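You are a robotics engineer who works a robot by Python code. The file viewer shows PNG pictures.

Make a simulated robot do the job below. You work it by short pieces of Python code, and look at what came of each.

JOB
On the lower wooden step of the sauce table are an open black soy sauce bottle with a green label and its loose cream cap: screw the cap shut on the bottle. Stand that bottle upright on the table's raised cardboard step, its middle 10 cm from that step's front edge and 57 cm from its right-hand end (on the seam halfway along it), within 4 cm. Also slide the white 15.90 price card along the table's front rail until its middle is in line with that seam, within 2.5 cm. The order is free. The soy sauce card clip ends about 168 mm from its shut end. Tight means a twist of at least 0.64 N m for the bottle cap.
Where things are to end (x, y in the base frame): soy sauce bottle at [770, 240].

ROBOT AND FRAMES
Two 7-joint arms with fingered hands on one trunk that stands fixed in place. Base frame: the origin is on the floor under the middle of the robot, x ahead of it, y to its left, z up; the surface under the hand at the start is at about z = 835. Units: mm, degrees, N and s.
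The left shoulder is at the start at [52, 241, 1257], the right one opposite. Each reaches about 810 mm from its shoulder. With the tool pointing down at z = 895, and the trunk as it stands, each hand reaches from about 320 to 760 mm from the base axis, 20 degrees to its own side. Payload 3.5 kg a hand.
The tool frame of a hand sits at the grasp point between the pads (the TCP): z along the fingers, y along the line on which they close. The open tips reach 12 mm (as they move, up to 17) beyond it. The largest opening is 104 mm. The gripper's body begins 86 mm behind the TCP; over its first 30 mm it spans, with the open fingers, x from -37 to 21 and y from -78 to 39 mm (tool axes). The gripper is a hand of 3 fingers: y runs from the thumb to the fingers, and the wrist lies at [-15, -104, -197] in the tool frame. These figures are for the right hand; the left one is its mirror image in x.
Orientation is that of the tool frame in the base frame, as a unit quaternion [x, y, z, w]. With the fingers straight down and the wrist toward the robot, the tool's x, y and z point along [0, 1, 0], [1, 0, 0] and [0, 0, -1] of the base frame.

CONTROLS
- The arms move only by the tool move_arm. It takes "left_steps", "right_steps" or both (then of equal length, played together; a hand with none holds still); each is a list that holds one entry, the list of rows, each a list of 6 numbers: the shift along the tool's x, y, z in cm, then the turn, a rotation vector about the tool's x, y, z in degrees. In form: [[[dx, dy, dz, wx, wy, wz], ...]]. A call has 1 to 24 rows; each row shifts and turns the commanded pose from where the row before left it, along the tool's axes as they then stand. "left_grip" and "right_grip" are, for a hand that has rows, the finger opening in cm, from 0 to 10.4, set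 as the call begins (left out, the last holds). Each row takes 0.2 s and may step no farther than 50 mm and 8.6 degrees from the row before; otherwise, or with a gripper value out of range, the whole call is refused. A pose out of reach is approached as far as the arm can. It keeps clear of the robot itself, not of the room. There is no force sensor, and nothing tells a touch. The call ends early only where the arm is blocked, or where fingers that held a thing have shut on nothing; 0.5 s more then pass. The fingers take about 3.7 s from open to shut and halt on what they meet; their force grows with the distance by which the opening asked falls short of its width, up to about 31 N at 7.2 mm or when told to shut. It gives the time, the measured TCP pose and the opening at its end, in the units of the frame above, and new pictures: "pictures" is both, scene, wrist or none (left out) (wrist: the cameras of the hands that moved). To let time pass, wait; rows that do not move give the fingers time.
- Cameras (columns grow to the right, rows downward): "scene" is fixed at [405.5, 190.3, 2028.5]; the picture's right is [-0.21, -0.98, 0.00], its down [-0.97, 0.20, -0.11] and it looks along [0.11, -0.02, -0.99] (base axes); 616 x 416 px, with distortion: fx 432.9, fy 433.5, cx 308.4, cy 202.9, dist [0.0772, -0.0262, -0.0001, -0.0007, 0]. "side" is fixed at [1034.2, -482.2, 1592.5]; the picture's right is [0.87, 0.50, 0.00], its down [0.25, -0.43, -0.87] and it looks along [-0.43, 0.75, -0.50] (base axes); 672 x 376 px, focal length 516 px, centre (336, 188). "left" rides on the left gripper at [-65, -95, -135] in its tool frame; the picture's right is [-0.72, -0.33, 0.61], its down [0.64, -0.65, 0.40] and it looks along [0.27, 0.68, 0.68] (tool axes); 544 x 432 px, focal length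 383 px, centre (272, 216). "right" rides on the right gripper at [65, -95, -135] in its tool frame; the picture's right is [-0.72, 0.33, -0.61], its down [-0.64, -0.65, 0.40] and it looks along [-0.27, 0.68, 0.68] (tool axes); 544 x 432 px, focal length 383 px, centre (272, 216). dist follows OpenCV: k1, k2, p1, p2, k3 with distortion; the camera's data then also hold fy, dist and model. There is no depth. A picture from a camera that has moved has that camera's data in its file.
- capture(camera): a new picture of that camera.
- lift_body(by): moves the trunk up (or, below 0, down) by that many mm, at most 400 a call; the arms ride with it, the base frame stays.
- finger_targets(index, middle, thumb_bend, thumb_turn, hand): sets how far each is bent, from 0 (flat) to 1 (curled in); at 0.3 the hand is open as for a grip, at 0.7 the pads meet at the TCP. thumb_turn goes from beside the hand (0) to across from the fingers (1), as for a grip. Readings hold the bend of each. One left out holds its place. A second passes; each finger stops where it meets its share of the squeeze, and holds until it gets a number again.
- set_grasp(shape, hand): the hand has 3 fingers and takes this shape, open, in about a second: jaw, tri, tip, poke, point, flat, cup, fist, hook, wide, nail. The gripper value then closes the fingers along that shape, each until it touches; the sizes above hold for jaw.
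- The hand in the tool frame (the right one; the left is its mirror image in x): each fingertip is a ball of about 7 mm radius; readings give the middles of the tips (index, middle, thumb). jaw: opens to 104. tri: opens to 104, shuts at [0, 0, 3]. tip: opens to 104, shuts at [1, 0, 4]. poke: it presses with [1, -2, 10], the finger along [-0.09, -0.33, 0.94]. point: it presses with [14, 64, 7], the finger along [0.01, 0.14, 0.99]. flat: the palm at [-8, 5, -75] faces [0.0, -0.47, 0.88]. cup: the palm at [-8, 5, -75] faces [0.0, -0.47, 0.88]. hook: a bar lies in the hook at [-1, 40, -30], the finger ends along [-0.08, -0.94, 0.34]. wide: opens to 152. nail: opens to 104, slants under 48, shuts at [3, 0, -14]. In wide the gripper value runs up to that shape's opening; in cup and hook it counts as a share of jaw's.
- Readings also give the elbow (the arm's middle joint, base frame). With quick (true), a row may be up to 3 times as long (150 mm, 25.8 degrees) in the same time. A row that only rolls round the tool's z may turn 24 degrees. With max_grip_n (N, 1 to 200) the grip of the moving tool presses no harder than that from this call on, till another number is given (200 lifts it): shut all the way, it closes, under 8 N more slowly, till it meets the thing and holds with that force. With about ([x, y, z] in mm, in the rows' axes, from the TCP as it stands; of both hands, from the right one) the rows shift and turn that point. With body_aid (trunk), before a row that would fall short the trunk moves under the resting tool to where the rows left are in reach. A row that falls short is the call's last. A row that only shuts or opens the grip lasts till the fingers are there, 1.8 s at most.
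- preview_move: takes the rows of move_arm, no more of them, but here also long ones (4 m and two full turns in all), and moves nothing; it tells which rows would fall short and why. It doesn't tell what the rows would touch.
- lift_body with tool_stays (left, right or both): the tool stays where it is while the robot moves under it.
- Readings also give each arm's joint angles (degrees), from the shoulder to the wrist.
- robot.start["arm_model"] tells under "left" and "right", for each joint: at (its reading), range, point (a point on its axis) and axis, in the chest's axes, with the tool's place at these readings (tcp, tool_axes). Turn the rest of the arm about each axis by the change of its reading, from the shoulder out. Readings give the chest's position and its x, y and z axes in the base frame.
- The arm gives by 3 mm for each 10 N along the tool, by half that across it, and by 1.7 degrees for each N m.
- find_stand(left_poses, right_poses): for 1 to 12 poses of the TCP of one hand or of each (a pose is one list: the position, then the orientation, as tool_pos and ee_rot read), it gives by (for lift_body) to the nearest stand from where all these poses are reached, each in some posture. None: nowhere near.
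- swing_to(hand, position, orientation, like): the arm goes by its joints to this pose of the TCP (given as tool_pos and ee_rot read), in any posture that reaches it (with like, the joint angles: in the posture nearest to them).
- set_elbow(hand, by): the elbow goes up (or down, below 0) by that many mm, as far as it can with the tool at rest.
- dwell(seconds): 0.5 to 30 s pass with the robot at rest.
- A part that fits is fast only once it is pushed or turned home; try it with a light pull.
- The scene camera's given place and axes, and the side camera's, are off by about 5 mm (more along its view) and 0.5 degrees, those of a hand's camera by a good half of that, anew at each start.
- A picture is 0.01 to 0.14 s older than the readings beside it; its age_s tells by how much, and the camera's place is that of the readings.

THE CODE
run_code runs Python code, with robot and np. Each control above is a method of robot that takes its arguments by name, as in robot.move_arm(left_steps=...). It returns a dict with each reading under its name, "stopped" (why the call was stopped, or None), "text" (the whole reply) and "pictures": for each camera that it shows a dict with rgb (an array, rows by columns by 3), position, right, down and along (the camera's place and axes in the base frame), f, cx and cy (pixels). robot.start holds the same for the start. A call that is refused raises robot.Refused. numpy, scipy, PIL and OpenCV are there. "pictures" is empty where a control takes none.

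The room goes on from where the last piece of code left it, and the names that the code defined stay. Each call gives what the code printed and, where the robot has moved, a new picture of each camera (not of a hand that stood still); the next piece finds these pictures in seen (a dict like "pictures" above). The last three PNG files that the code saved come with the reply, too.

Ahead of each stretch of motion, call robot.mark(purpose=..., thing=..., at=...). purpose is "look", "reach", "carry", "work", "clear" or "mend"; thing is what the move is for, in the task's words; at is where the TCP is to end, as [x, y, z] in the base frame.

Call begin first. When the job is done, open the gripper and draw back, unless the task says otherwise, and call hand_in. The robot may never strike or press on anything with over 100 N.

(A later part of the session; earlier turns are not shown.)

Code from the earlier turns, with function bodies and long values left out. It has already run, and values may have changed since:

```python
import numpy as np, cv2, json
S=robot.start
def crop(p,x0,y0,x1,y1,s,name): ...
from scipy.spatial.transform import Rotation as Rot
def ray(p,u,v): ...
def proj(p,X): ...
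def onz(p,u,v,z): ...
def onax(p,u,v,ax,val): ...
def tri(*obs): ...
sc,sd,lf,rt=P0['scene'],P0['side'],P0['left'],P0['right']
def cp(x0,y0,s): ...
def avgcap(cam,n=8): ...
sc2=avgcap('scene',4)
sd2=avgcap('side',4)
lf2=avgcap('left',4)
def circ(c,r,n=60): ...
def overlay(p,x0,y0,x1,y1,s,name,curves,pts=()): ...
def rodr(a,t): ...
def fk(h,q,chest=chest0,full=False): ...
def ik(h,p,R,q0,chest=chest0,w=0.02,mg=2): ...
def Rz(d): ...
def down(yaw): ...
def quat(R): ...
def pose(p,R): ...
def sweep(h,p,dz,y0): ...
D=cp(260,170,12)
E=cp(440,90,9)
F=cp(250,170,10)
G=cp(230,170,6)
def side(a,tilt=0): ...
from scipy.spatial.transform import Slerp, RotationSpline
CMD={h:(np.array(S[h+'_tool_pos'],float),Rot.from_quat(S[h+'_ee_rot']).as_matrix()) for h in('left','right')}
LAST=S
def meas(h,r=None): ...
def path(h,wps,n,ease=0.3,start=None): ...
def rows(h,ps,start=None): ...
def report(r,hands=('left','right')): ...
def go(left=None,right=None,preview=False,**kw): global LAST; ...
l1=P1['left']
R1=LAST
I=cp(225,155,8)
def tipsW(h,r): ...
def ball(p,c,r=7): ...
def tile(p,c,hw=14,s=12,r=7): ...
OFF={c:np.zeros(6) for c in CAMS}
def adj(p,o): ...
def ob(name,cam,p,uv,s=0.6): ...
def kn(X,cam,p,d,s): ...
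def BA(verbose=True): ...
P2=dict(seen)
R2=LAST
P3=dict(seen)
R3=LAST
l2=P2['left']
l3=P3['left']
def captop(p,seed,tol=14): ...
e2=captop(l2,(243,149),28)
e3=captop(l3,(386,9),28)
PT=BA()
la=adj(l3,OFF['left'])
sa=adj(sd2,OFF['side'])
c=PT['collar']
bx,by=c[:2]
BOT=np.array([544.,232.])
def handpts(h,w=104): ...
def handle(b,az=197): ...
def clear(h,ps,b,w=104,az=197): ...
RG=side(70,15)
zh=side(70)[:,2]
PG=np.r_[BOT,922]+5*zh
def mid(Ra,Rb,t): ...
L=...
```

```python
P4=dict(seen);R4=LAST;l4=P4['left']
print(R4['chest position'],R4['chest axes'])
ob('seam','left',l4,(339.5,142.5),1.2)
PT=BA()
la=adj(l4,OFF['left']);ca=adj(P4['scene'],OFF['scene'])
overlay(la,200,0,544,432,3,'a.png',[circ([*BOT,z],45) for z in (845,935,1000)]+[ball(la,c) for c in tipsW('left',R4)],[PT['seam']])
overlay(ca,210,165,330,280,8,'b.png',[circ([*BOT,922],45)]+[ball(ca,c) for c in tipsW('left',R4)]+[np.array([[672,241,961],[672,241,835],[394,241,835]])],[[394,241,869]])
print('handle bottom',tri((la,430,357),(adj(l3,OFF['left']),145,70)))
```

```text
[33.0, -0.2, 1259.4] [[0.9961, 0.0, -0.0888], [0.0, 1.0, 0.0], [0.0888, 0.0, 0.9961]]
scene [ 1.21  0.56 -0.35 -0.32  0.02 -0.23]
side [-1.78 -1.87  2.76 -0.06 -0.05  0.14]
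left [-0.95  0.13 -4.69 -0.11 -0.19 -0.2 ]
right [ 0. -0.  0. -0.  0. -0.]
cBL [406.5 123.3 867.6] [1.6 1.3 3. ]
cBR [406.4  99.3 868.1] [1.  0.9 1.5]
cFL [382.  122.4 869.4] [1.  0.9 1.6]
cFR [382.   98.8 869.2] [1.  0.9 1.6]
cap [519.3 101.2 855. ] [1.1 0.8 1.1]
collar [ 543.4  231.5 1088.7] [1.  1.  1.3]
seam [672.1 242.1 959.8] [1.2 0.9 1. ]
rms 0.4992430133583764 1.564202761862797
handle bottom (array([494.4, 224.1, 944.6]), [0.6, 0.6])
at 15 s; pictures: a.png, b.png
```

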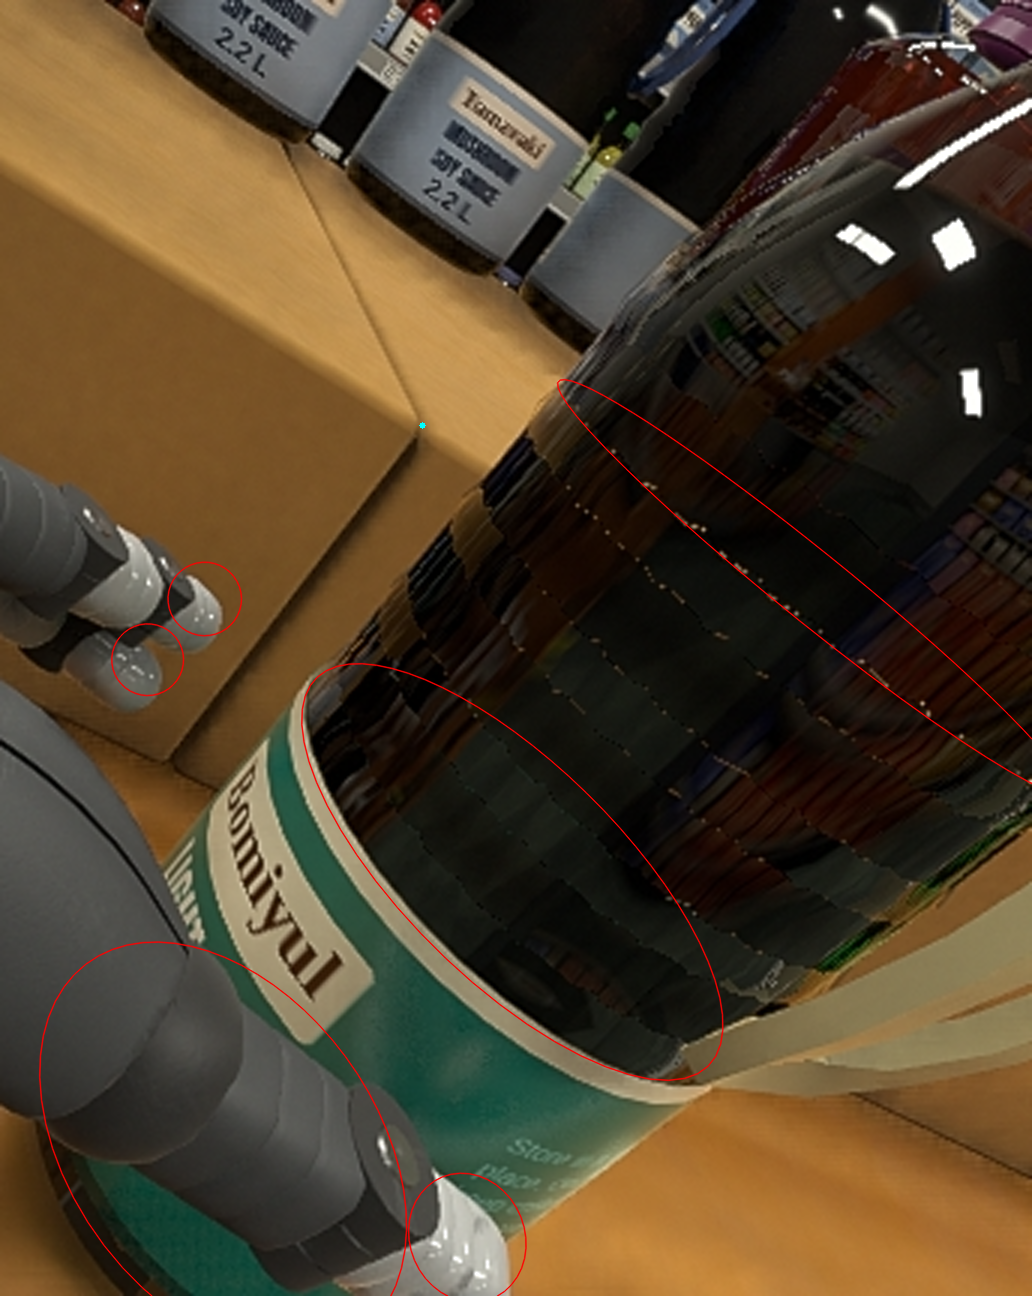

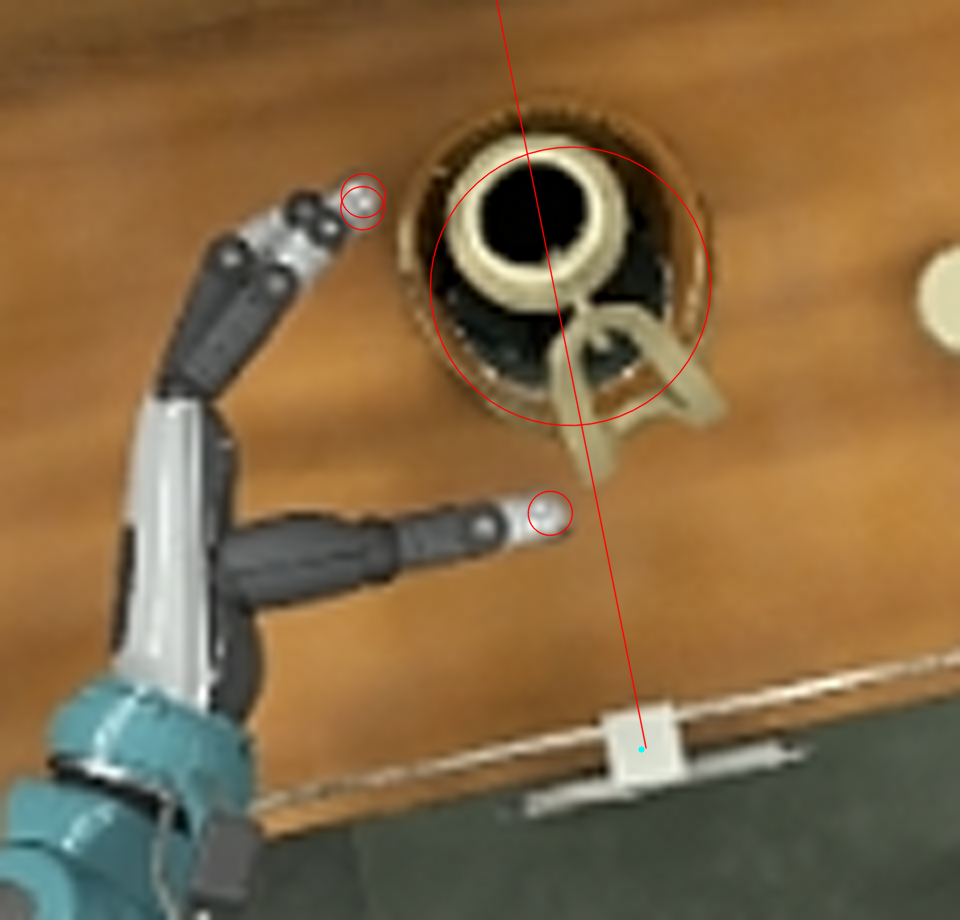

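```python
K=cp(210,165,8);p,R=meas('left',R4)
def inplane(cam,uv,p,R,x=0):
    o,d=ray(cam,*uv);o=R.T@(o-p);d=R.T@d;return o+d*(x-o[0])/d[0]
for uv in [(545,493),(480,500),(400,520),(320,513),(230,525)]: print('thumb',inplane(ca,K(*uv),p,R,-3).round(0))
for uv in [(375,222),(340,240),(300,295),(205,395),(238,450)]: print('index',inplane(ca,K(*uv),p,R,-7).round(0))
for r_,l in[(S,lf),(R1,l1),(R2,l2),(R3,l3),(R4,l4)]:
    p,R=meas('left',r_);print(R.T@(l['position']-p),R.T@l['along'])
```

```text
thumb [ -3. -53.   3.]
thumb [ -3. -44. -16.]
thumb [ -3. -37. -41.]
thumb [ -3. -22. -62.]
thumb [ -3. -12. -88.]
index [-7. 49.  1.]
index [ -7.  50. -12.]
index [ -7.  40. -32.]
index [ -7.  27. -74.]
index [ -7.   7. -74.]
[ -64.2  -95.  -134.5] [0.269 0.684 0.678]
[ -65.5    -93.28  -134.237] [0.269 0.684 0.678]
[ -65.7    -95.277 -133.031] [0.268 0.685 0.678]
[ -65.243  -93.316 -133.716] [0.272 0.682 0.679]
[ -61.02   -94.742 -137.065] [0.269 0.684 0.678]
at 15 s; pictures: none, as the robot has not moved
```

```python
BOT=np.array([543.5,231.5])
PG=np.r_[BOT,919.5]+8*zh-1.0*RG[:,1]
robot.mark(purpose="reach",thing="soy sauce bottle",at=PG.round(0).tolist())
r=go(left=path('left',[(PG,RG)],6))
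r=go(left=[CMD['left']],left_grip=7.0)
print(r['left_bend'])
```

```text
t 16.9 stopped None
left [545.5 225.7 918.4] dp [ 0.2  2.1 -1.1] drot [-0.02  0.07  0.16] w 101.3 q [22.1, 49.0, -41.9, 85.7, -3.3, 10.1, 132.5] elbow [135.5, 455.8, 1059.2] tips [[-6.1, 59.1, 2.2], [10.9, 58.9, 3.8], [0.4, -58.6, 1.7]]
t 18.2 stopped None
left [544.7 224.7 919.7] dp [-0.6  1.1  0.2] drot [-0.19  0.11  0.12] w 83.6 q [22.1, 49.0, -42.1, 85.8, -3.3, 10.0, 132.6] elbow [133.5, 457.4, 1058.8] tips [[-5.9, 50.0, 4.1], [11.4, 49.8, 5.2], [-1.1, -47.4, 2.6]]
[0.37, 0.37, 0.4, 0.98]
at 18 s; pictures: scene, left, side
```

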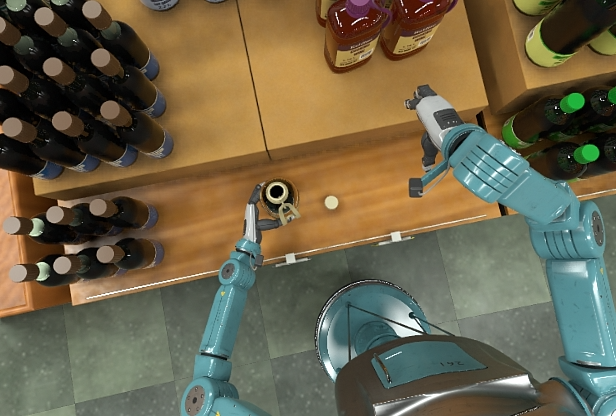

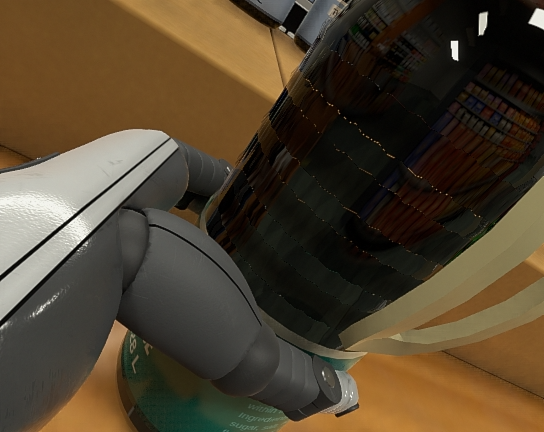

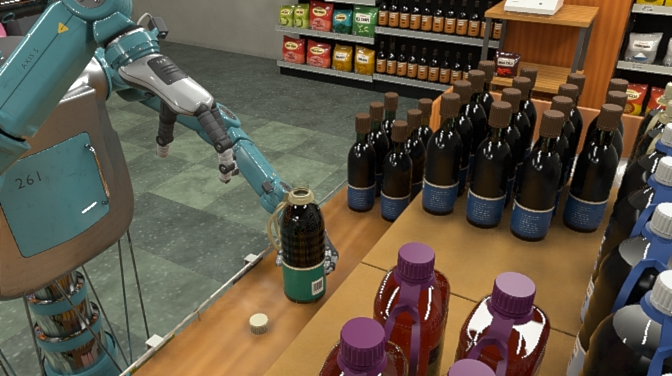

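```python
P5=dict(seen);R5=LAST
CAP=PT['cap'].copy()
Rr=path('right',[([535,60,1010],down(48)),([CAP[0],CAP[1],900],down(60))],15)
clear('right',Rr[6:],BOT,70)
pv=go(right=Rr+[(np.r_[CAP[:2],852],down(60))],preview=True)
if 'every row' in pv['text']:
    robot.mark(purpose="reach",thing="cream cap",at=[519,101,852])
    r=go(right=Rr,right_grip=5.6)
```

```text
0 [ 547.   23. 1109.] bottle 160 handle 171 rail 250
1 [ 543.   36. 1075.] bottle 133 handle 146 rail 219
2 [ 539.   48. 1041.] bottle 106 handle 125 rail 189
3 [ 535.   61. 1007.] bottle 82 handle 104 rail 160
4 [530.  74. 973.] bottle 63 handle 88 rail 133
5 [526.  85. 944.] bottle 51 handle 76 rail 111
6 [523.  93. 922.] bottle 41 handle 68 rail 98
7 [520.  99. 907.] bottle 35 handle 63 rail 90
8 [519. 101. 900.] bottle 33 handle 61 rail 87
right max step 4.8 5.93
every row is in reach
right fingertips at the last pose, as now bent (base frame): [[543.0, 153.0, 848.0], [558.0, 146.0, 847.0], [490.0, 49.0, 849.0]]
t 21.7 stopped None
right [519.7  99.8 899.5] dp [ 0.4 -1.4 -0.5] drot [-0.08  0.14 -0.02] w 55.0 q [66.0, 2.4, -75.4, 65.7, 58.5, -52.2, -0.2] elbow [318.4, -224.9, 1116.0] tips [[5.3, 35.2, 4.1], [-11.7, 35.1, 4.5], [0.7, -36.3, 3.8]]
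at 22 s; pictures: scene, right, side
```

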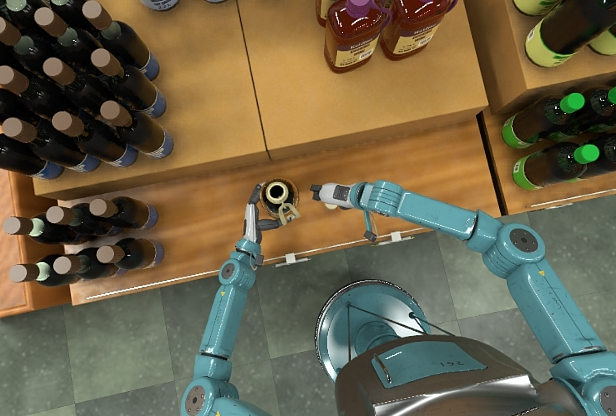

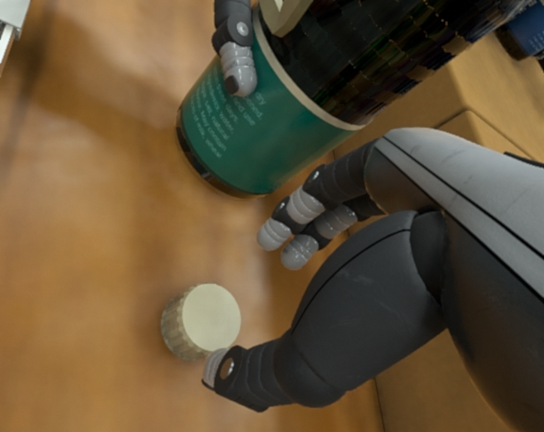

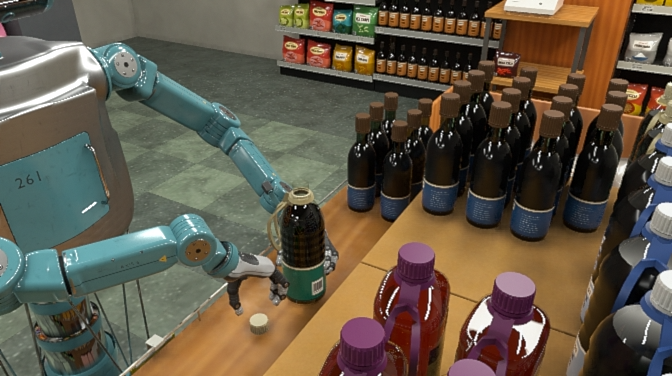

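```python
P6=dict(seen);R6=LAST;r6=P6['right']
e=captop(r6,(212,316),24);print(e,onz(r6,*e[0],856))
overlay(r6,140,190,340,420,4,'a.png',[circ(CAP,17.5),circ(CAP-[0,0,22],18.7)]+[ball(r6,c) for c in tipsW('right',R6)])
sa=adj(P6['side'],OFF['side'])
overlay(sa,215,170,350,345,6,'b.png',[circ(CAP,17.5),circ(PT['collar'],18)]+[ball(sa,c) for c in tipsW('right',R6)]+[ball(sa,c) for c in tipsW('left',R6)])
overlay(r6,160,0,380,210,4,'c.png',[circ([*BOT,z],45.5) for z in (845,935)]+[ball(r6,c) for c in tipsW('left',R6)[2:]])
p,R=meas('right');print(R.T@(r6['position']-p));p,R=meas('right',S);print(R.T@(rt['position']-p))
```

```text
((211.08932876586914, 316.7364196777344), (58.27305603027344, 67.3188247680664)) [518.841  98.334 856.   ]
[  65.171  -94.348 -134.377]
[  64.   -94.4 -133.5]
at 22 s; pictures: a.png, b.png, c.png
```

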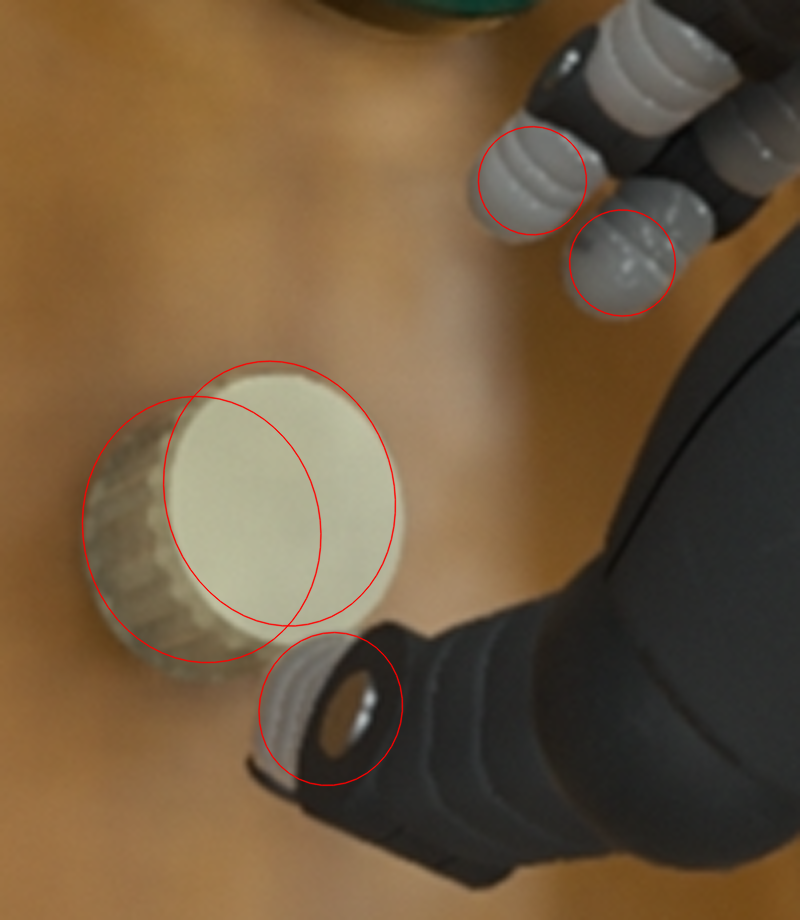

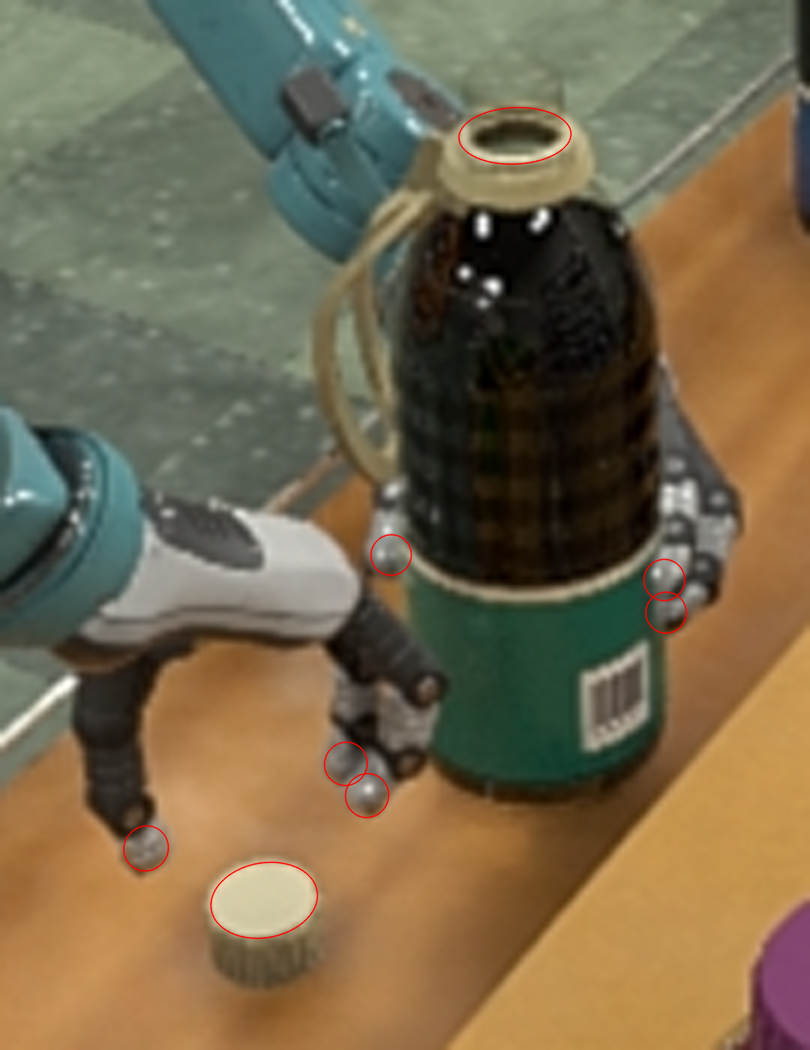

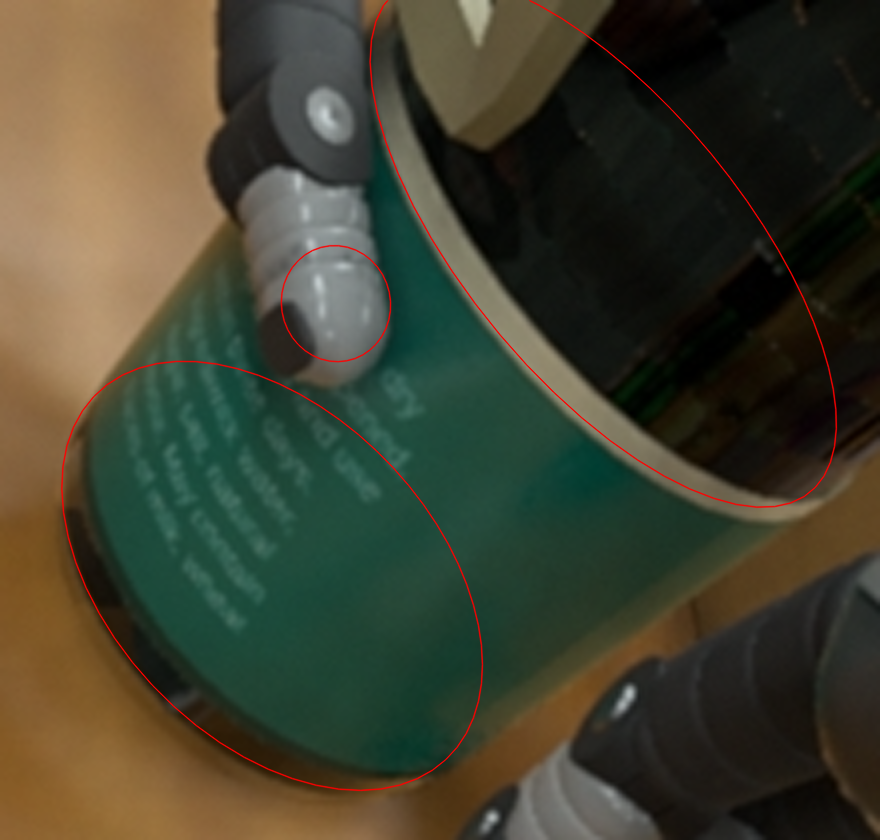

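```python
robot.mark(purpose="reach",thing="cream cap",at=[517,101,851])
r=go(right=path('right',[([517,101.2,851.3],down(60))],5),right_grip=4.8)
r=go(right=[CMD['right']],right_grip=2.4)
R7=LAST
r7=robot.capture(camera='right')['pictures']['right']
overlay(r7,190,190,340,360,6,'a.png',[circ([519,99,856],17.5),circ([519,99,834],18.7)]+[ball(r7,c) for c in tipsW('right',R7)])
```

```text
t 23.2 stopped None
right [517.   99.8 851.5] dp [ 0.  -1.4  0.2] drot [-0.11  0.03 -0.13] w 48.2 q [61.7, 0.2, -76.4, 58.8, 57.6, -46.4, -4.5] elbow [304.6, -212.7, 1096.9] tips [[6.2, 31.2, 3.9], [-10.6, 31.3, 3.6], [-0.4, -31.6, 3.0]]
t 24.3 stopped None
right [516.9  99.4 850.3] dp [-0.1 -1.8 -1. ] drot [-0.22  0.06 -0.13] w 29.7 q [61.7, 0.3, -76.3, 58.9, 57.6, -46.5, -4.5] elbow [310.3, -213.2, 1094.2] tips [[6.2, 23.8, 3.6], [-12.6, 23.9, 3.5], [0.1, -21.4, 2.6]]
at 24 s; pictures: scene, right, side, a.png
```

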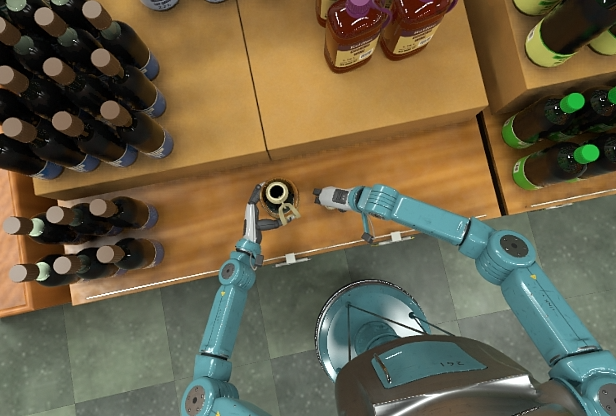

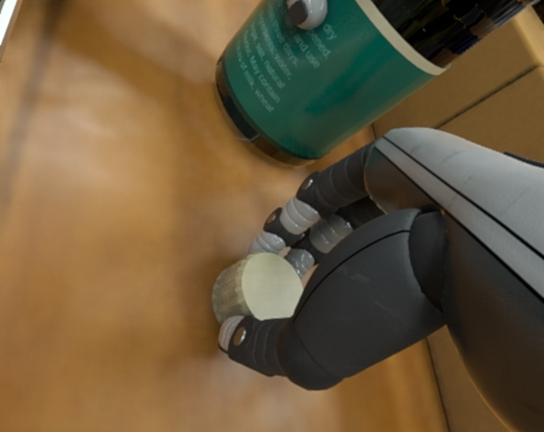

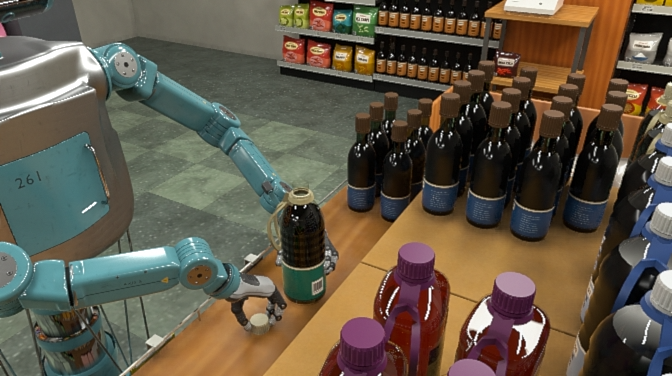

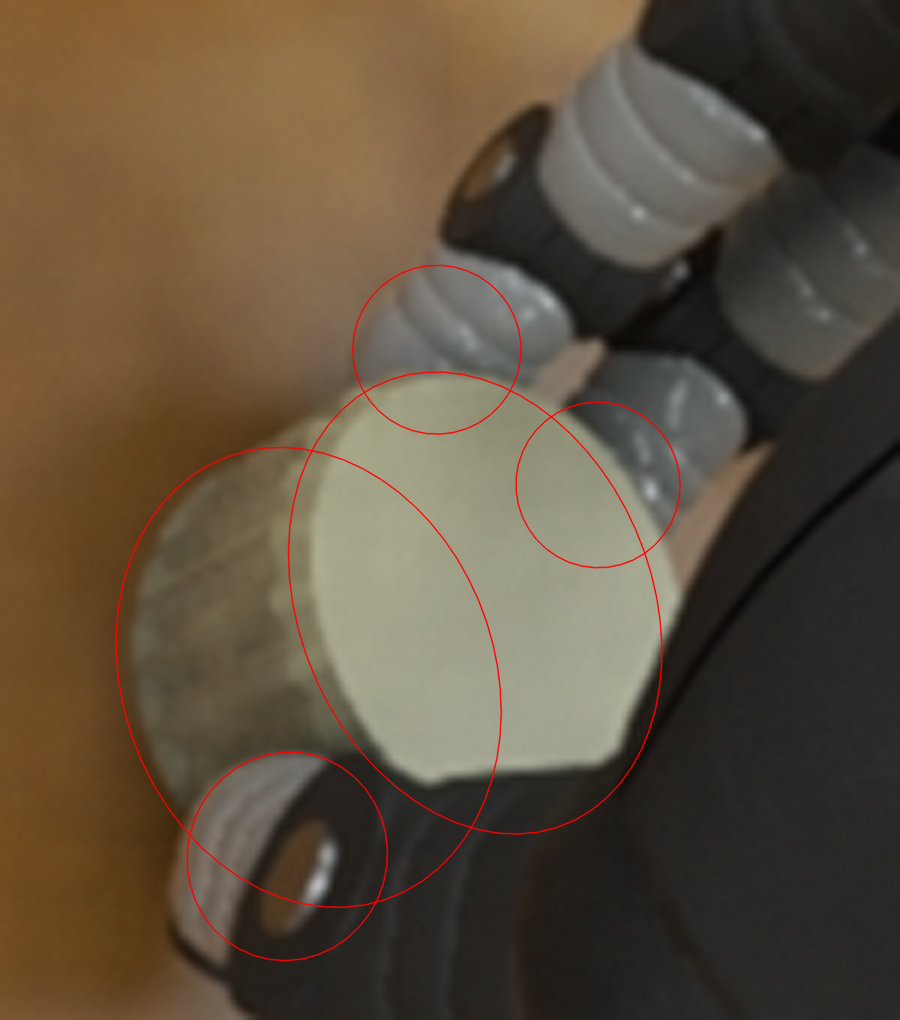

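```python
def test(xy,y0,y1=-80):
    ps=[(np.array([517,90,950.]),down(70)),(np.r_[xy,1150],down(y0)),(np.r_[xy,1108],down(y0))]+[(np.r_[xy,1108],down(y)) for y in np.linspace(y0,y1,21)[1:]]
    r=robot.preview_move(right_steps=[rows('right',ps)]);print(xy,y0,(y0-y1)/20,r['text'][:420],'\n')
test([500,30],120);test([500,-10],120);test([505,60],110,-70);test([490,0],130,-90)
for xy,a in [([500,30],70),([500,0],70),([500,0],80)]:
    ps=[(PG+[0,0,12],RG),(np.r_[xy,932]+8*zh,side(a,15)),(np.r_[xy,920]+8*zh,side(a,15))]
    print(xy,a,robot.preview_move(left_steps=[rows('left',ps)])['text'][:300])
```

```text
[500, 30] 120 10.0 every row is in reach
right fingertips at the last pose, as now bent (base frame): [[511.0, 8.0, 1103.0], [493.0, 3.0, 1104.0], [497.0, 50.0, 1104.0]] 

[500, -10] 120 10.0 every row is in reach
right fingertips at the last pose, as now bent (base frame): [[511.0, -32.0, 1103.0], [493.0, -37.0, 1104.0], [497.0, 10.0, 1104.0]] 

[505, 60] 110 9.0 every row is in reach
right fingertips at the last pose, as now bent (base frame): [[520.0, 40.0, 1103.0], [502.0, 32.0, 1104.0], [498.0, 79.0, 1104.0]] 

[490, 0] 130 11.0 every row is in reach
right fingertips at the last pose, as now bent (base frame): [[497.0, -24.0, 1103.0], [478.0, -25.0, 1104.0], [490.0, 20.0, 1104.0]] 

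[500, 30] 70 every row is in reach
left fingertips at the last pose, as now bent (base frame): [[552.0, 36.0, 925.0], [550.0, 40.0, 909.0], [459.0, 4.0, 921.0]]
[500, 0] 70 every row is in reach
left fingertips at the last pose, as now bent (base frame): [[552.0, 6.0, 925.0], [550.0, 10.0, 909.0], [459.0, -26.0, 921.0]]
[500, 0] 80 every row is in reach
left fingertips at the last pose, as now bent (base frame): [[553.0, -3.0, 925.0], [552.0, 1.0, 909.0], [456.0, -18.0, 921.0]]
at 24 s; pictures: scene, side
```

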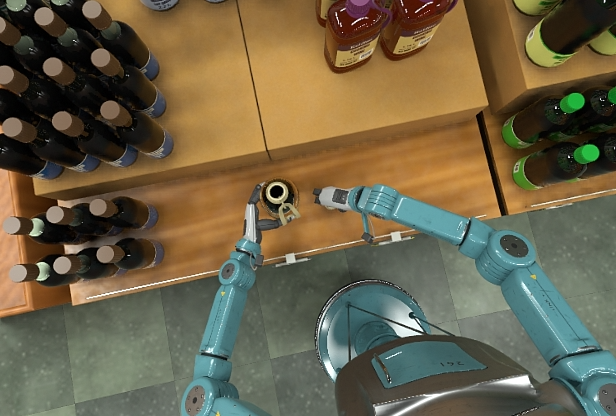

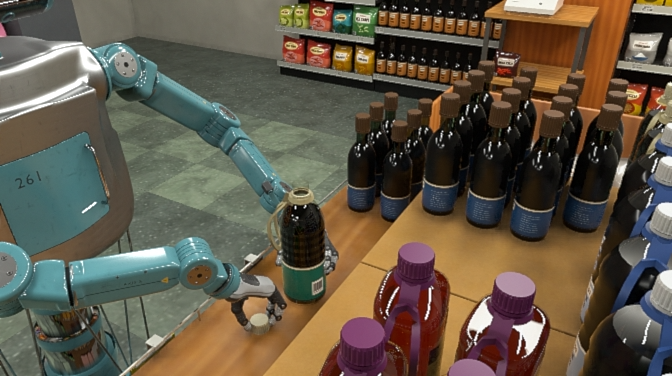

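```python
NB=np.array([500.,30.]);CT=np.array([-3.2,2.3,0]);Y0=115
def capat(xy,z,yaw,ct=None): 
    R=down(yaw);return (np.r_[xy,z]-R@(CT if ct is None else ct),R)
Rr=path('right',[([516,98,900],down(62)),capat(NB,1145,Y0)],13)
L=[CMD['left']]*8+path('left',[(PG+[0,0,16],RG)],5)
robot.mark(purpose="carry",thing="cream cap",at=Rr[-1][0].round(0).tolist())
r=go(left=L,right=Rr)
print(r['chest position'])
```

```text
t 27.8 stopped None
left [544.7 226.1 935.2] dp [-0.6  2.5 -0.3] drot [-0.37  0.13  0.18] w 83.2 q [22.9, 51.4, -42.6, 89.3, -2.2, 7.9, 133.7] elbow [135.7, 462.7, 1069.9] tips [[-4.4, 49.6, 3.6], [11.9, 49.8, 4.6], [3.0, -47.7, 2.7]]
right [ 499.    25.9 1143.9] dp [ 0.9 -0.7 -1.1] drot [-0.05  0.22  0.18] w 29.3 q [91.0, 3.4, -59.5, 54.9, 102.4, -95.5, -60.6] elbow [356.6, -235.4, 1249.6] tips [[5.7, 22.6, 3.8], [-10.7, 23.2, 4.0], [1.0, -22.0, 3.1]]
[33.0, 0.1, 1257.5]
at 28 s; pictures: scene, right, left, side
```

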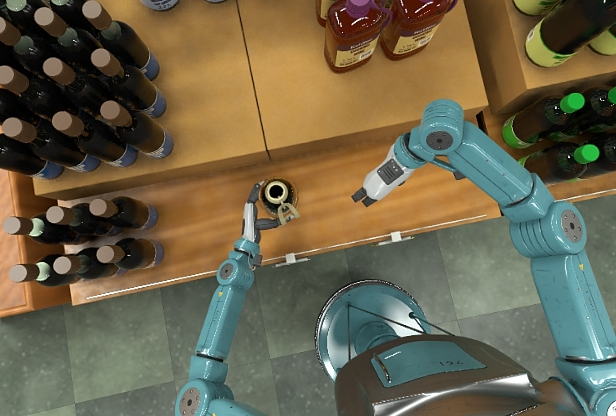

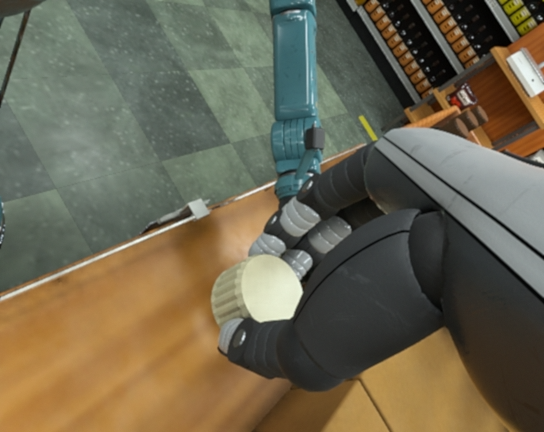

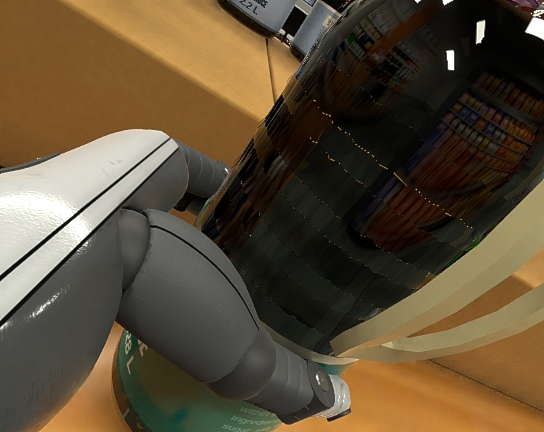

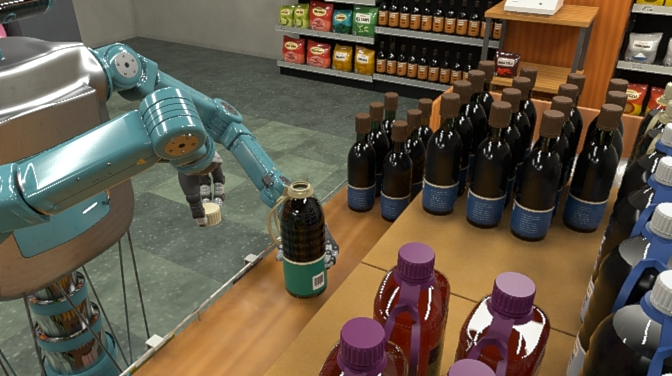

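```python
P8=dict(seen);R8=LAST
def match(pa,pb,uv,hw=14,srch=12,guess=None,s=6):
    u,v=[int(round(a)) for a in uv];g=(u,v) if guess is None else [int(round(a)) for a in guess]
    up=lambda im:cv2.resize(np.ascontiguousarray(im),None,fx=s,fy=s,interpolation=cv2.INTER_CUBIC)
    T=up(pa['rgb'][v-hw:v+hw+1,u-hw:u+hw+1]);W=up(pb['rgb'][g[1]-hw-srch:g[1]+hw+srch+1,g[0]-hw-srch:g[0]+hw+srch+1])
    m=cv2.matchTemplate(W,T,cv2.TM_CCOEFF_NORMED);_,sc_,_,loc=cv2.minMaxLoc(m)
    return np.array([uv[0]-u+g[0]+loc[0]/s-srch,uv[1]-v+g[1]+loc[1]/s-srch]),round(sc_,2)
sa=adj(sd,OFF['side']);ca=adj(sc,OFF['scene'])
a,s1=match(sd2,P8['side'],D(490,268),10);b,s2=match(sc2,P8['scene'],F(270,218),10)
print(s1,s2,tri((sa,*a),(ca,*b)),tri((sa,*D(490,268)),(ca,*F(270,218))))
print('barcode shift',match(sd2,P8['side'],(317,286),8), proj(sa,[[580,205,880],[580,205,892]]))
sb=adj(P8['side'],OFF['side'])
overlay(sb,180,160,350,320,6,'a.png',[circ([*BOT,z+12],45) for z in (845,935,1015)]+[circ([*BOT,1101],18),circ([*NB,1129],18.7),circ([*NB,1151],17.5)])
```

```text
0.91 0.98 (array([ 542.7,  231.4, 1102.7]), [0.1, 0.1]) (array([ 544. ,  230.9, 1089.6]), [0.1, 0.1])
barcode shift (array([317.833, 280.667]), 0.95) [[311.9   289.459]
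 [311.749 284.961]]
at 28 s; pictures: a.png
```

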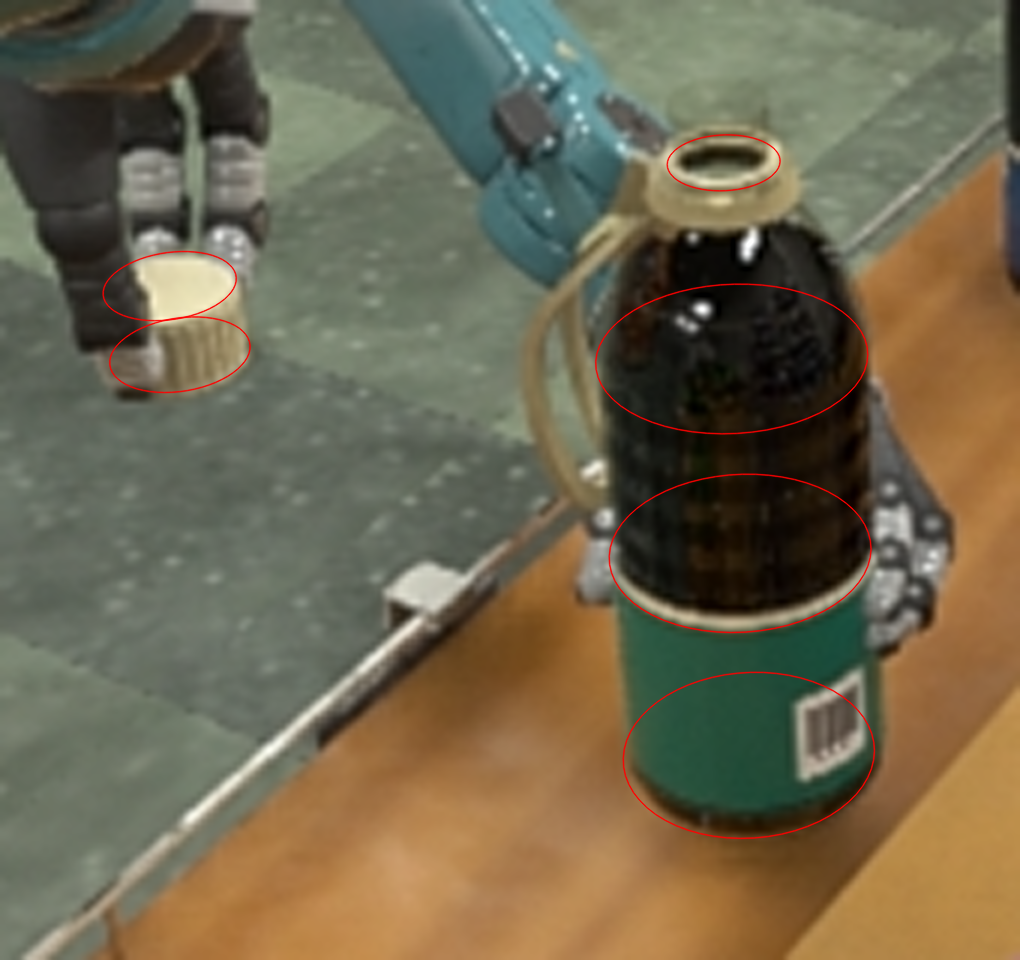

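```python
PH=PG+np.r_[NB-BOT,0]
L=path('left',[(PH+[8,38,13],RG),(PH+[0,0,6],RG),(PH+[0,0,-0.5],RG)],15,ease=.4)
robot.mark(purpose="carry",thing="soy sauce bottle",at=PH.round(0).tolist())
r=go(left=L)
R9=LAST
P9={c:avgcap(c,3) for c in ('scene','side','right','left')}
sb=adj(P9['side'],OFF['side']);cb=adj(P9['scene'],OFF['scene'])
cv=[circ([*NB,1089],18),circ([*NB,1107.5],16),circ([*NB,1129],18.7),circ([*NB,1151],17.5)]
overlay(sb,170,185,270,376,5,'a.png',cv+[circ([*NB,z],45) for z in (845,935,1015)])
overlay(P9['right'],110,200,330,400,5,'b.png',cv)
overlay(cb,325,165,405,240,10,'c.png',cv[:1])
```

```text
t 31.2 stopped None
left [502.5  23.7 922. ] dp [0.7 1.6 3. ] drot [-0.24  0.03  0.16] w 82.6 q [15.7, 25.1, -43.0, 99.5, -16.8, -15.9, 124.5] elbow [127.3, 350.3, 985.2] tips [[-4.7, 50.6, 3.9], [11.9, 49.8, 4.6], [1.0, -48.0, 3.3]]
at 31 s; pictures: scene, left, side, a.png, b.png, c.png
```

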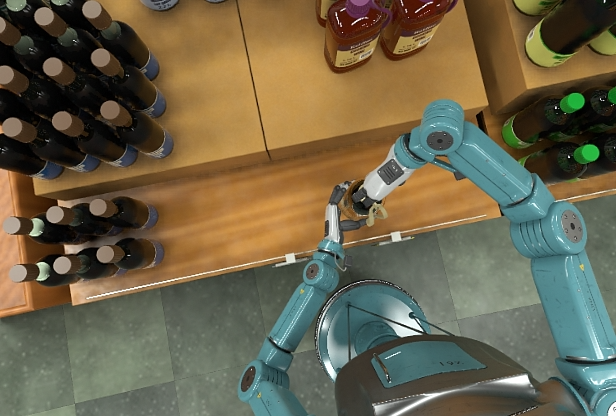

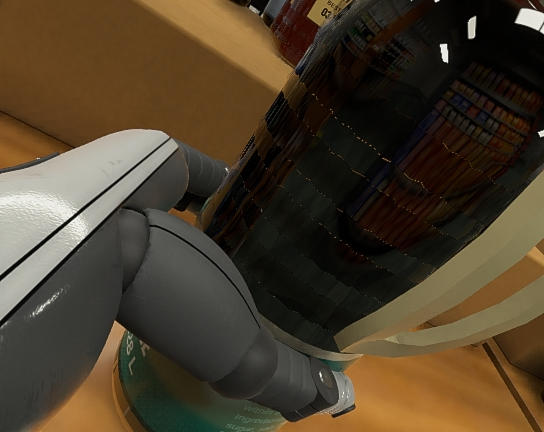

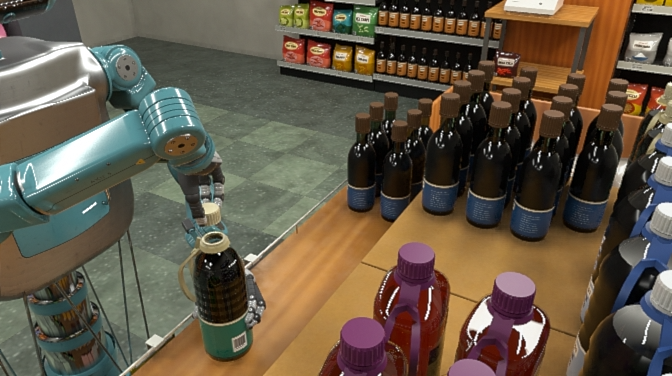

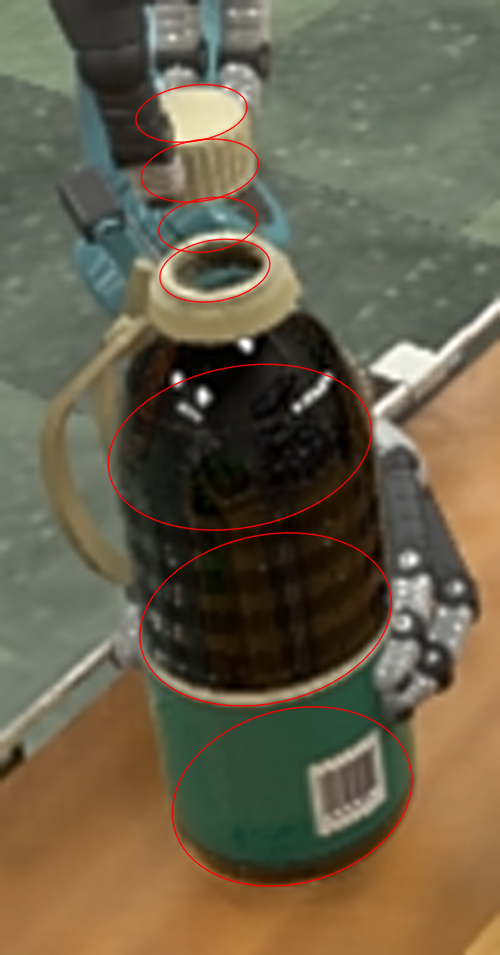

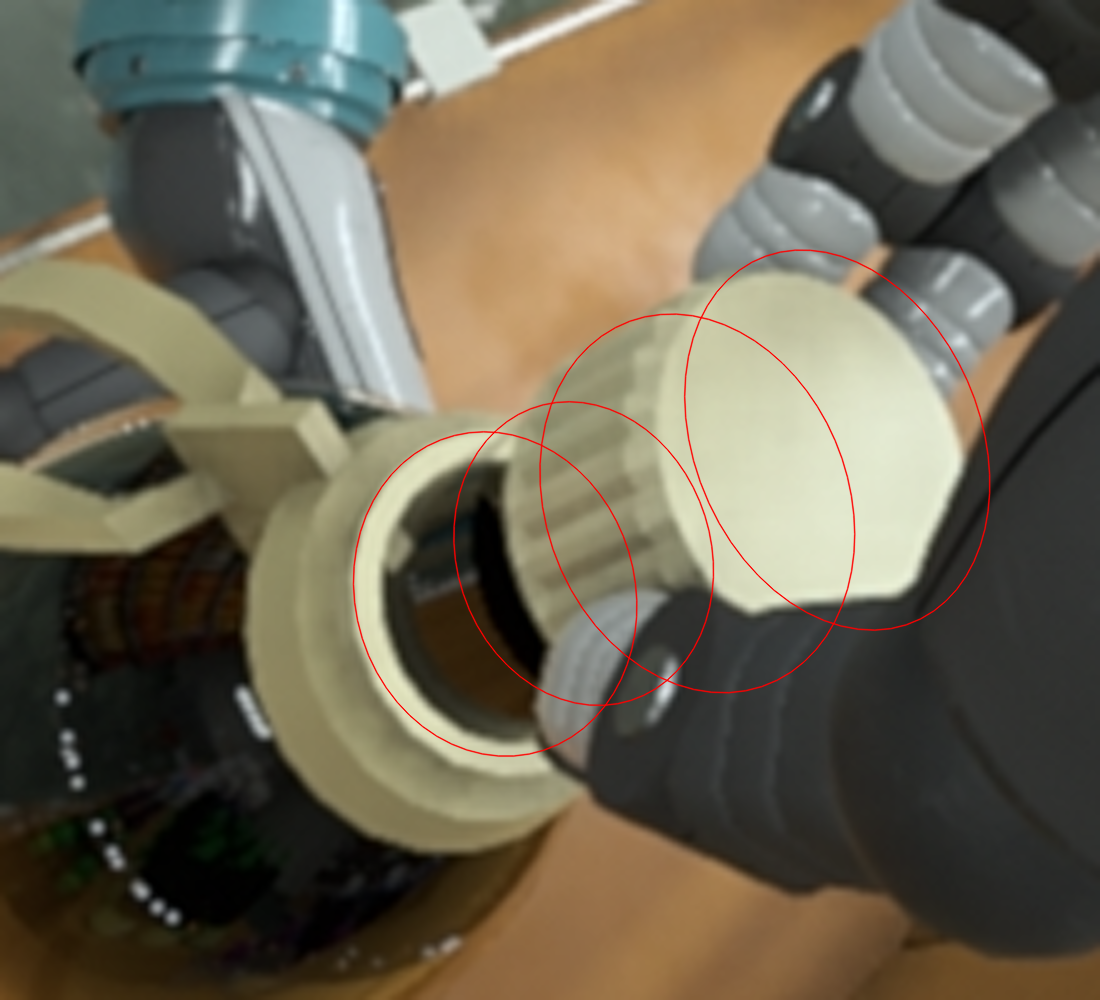

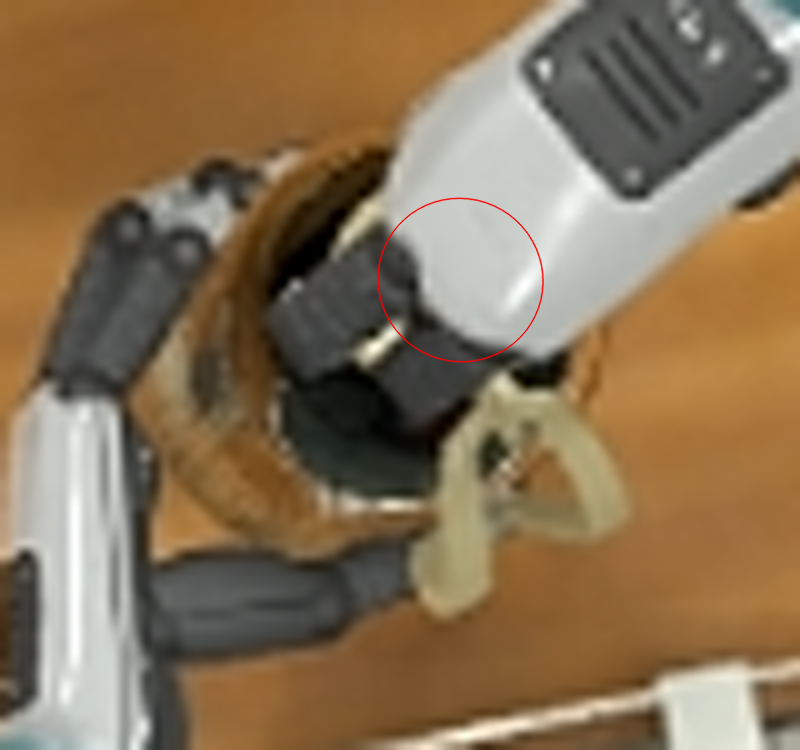

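```python
M=cp(110,200,5);r9=P9['right']
from scipy.ndimage import map_coordinates, gaussian_filter
def refine(p,pts,c,w=2.0):
    g=gaussian_filter(p['rgb'].astype(float).mean(2),0.6);out=[]
    for q in np.array(pts,float):
        n=q-c;n/=np.linalg.norm(n);t=np.linspace(-w,w,41);v=map_coordinates(g,[q[1]+t*n[1],q[0]+t*n[0]],order=3)
        out.append(q+n*t[np.abs(np.gradient(v)).argmax()])
    return np.array(out)
def fitc(p,pts,z):
    X=np.array([onz(p,*q,z)[:2] for q in pts]);s=np.linalg.lstsq(np.c_[2*X,np.ones(len(X))],(X**2).sum(1),rcond=None)[0]
    r=np.sqrt(s[2]+s[0]**2+s[1]**2);return s[:2].round(1),round(r,2),np.abs(np.linalg.norm(X-s[:2],axis=1)-r).max().round(2)
capP=refine(r9,[M(*q) for q in[(662,420),(670,350),(705,295),(770,272),(850,295),(910,355),(950,430),(672,490),(700,555)]],np.array(M(815,460)))
colP=refine(r9,[M(*q) for q in[(385,570),(387,630),(410,685),(455,725),(505,738),(400,512),(435,477),(480,461)]],np.array(M(500,598)))
for z in (1146,1149,1152):print('cap',z,fitc(r9,capP,z))
for z in (1086,1089,1092):print('col',z,fitc(r9,colP,z))
# the same rims in earlier pictures, for their radii
la=adj(lf2,OFF['left']);print('collar inner r',fitc(la,refine(la,[E(*q) for q in[(183,420),(215,340),(290,275),(400,245),(490,270),(523,340),(480,440),(390,497),(290,510),(210,480)]],np.array(E(355,380))),1089))
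print('cap r', fitc(r6,refine(r6,[cp(140,190,4)(*q) for q in[(172,490),(200,405),(280,373),(360,410),(403,520),(385,600),(200,585)]],np.array(e[0])),856))
crop(P9['side'],185,190,245,260,14,'a.png')
```

```text
cap 1146 (array([501.2,  30.2]), np.float64(18.05), np.float64(0.15))
cap 1149 (array([500.7,  27.6]), np.float64(17.64), np.float64(0.15))
cap 1152 (array([500.2,  24.9]), np.float64(17.24), np.float64(0.15))
col 1086 (array([501.7,  32.3]), np.float64(15.98), np.float64(0.18))
col 1089 (array([501.3,  30.4]), np.float64(15.74), np.float64(0.18))
col 1092 (array([501. ,  28.5]), np.float64(15.49), np.float64(0.18))
collar inner r (array([543.6, 232.1]), np.float64(15.71), np.float64(0.17))
cap r (array([519.7,  98.9]), np.float64(17.65), np.float64(0.08))
at 31 s; pictures: a.png
```

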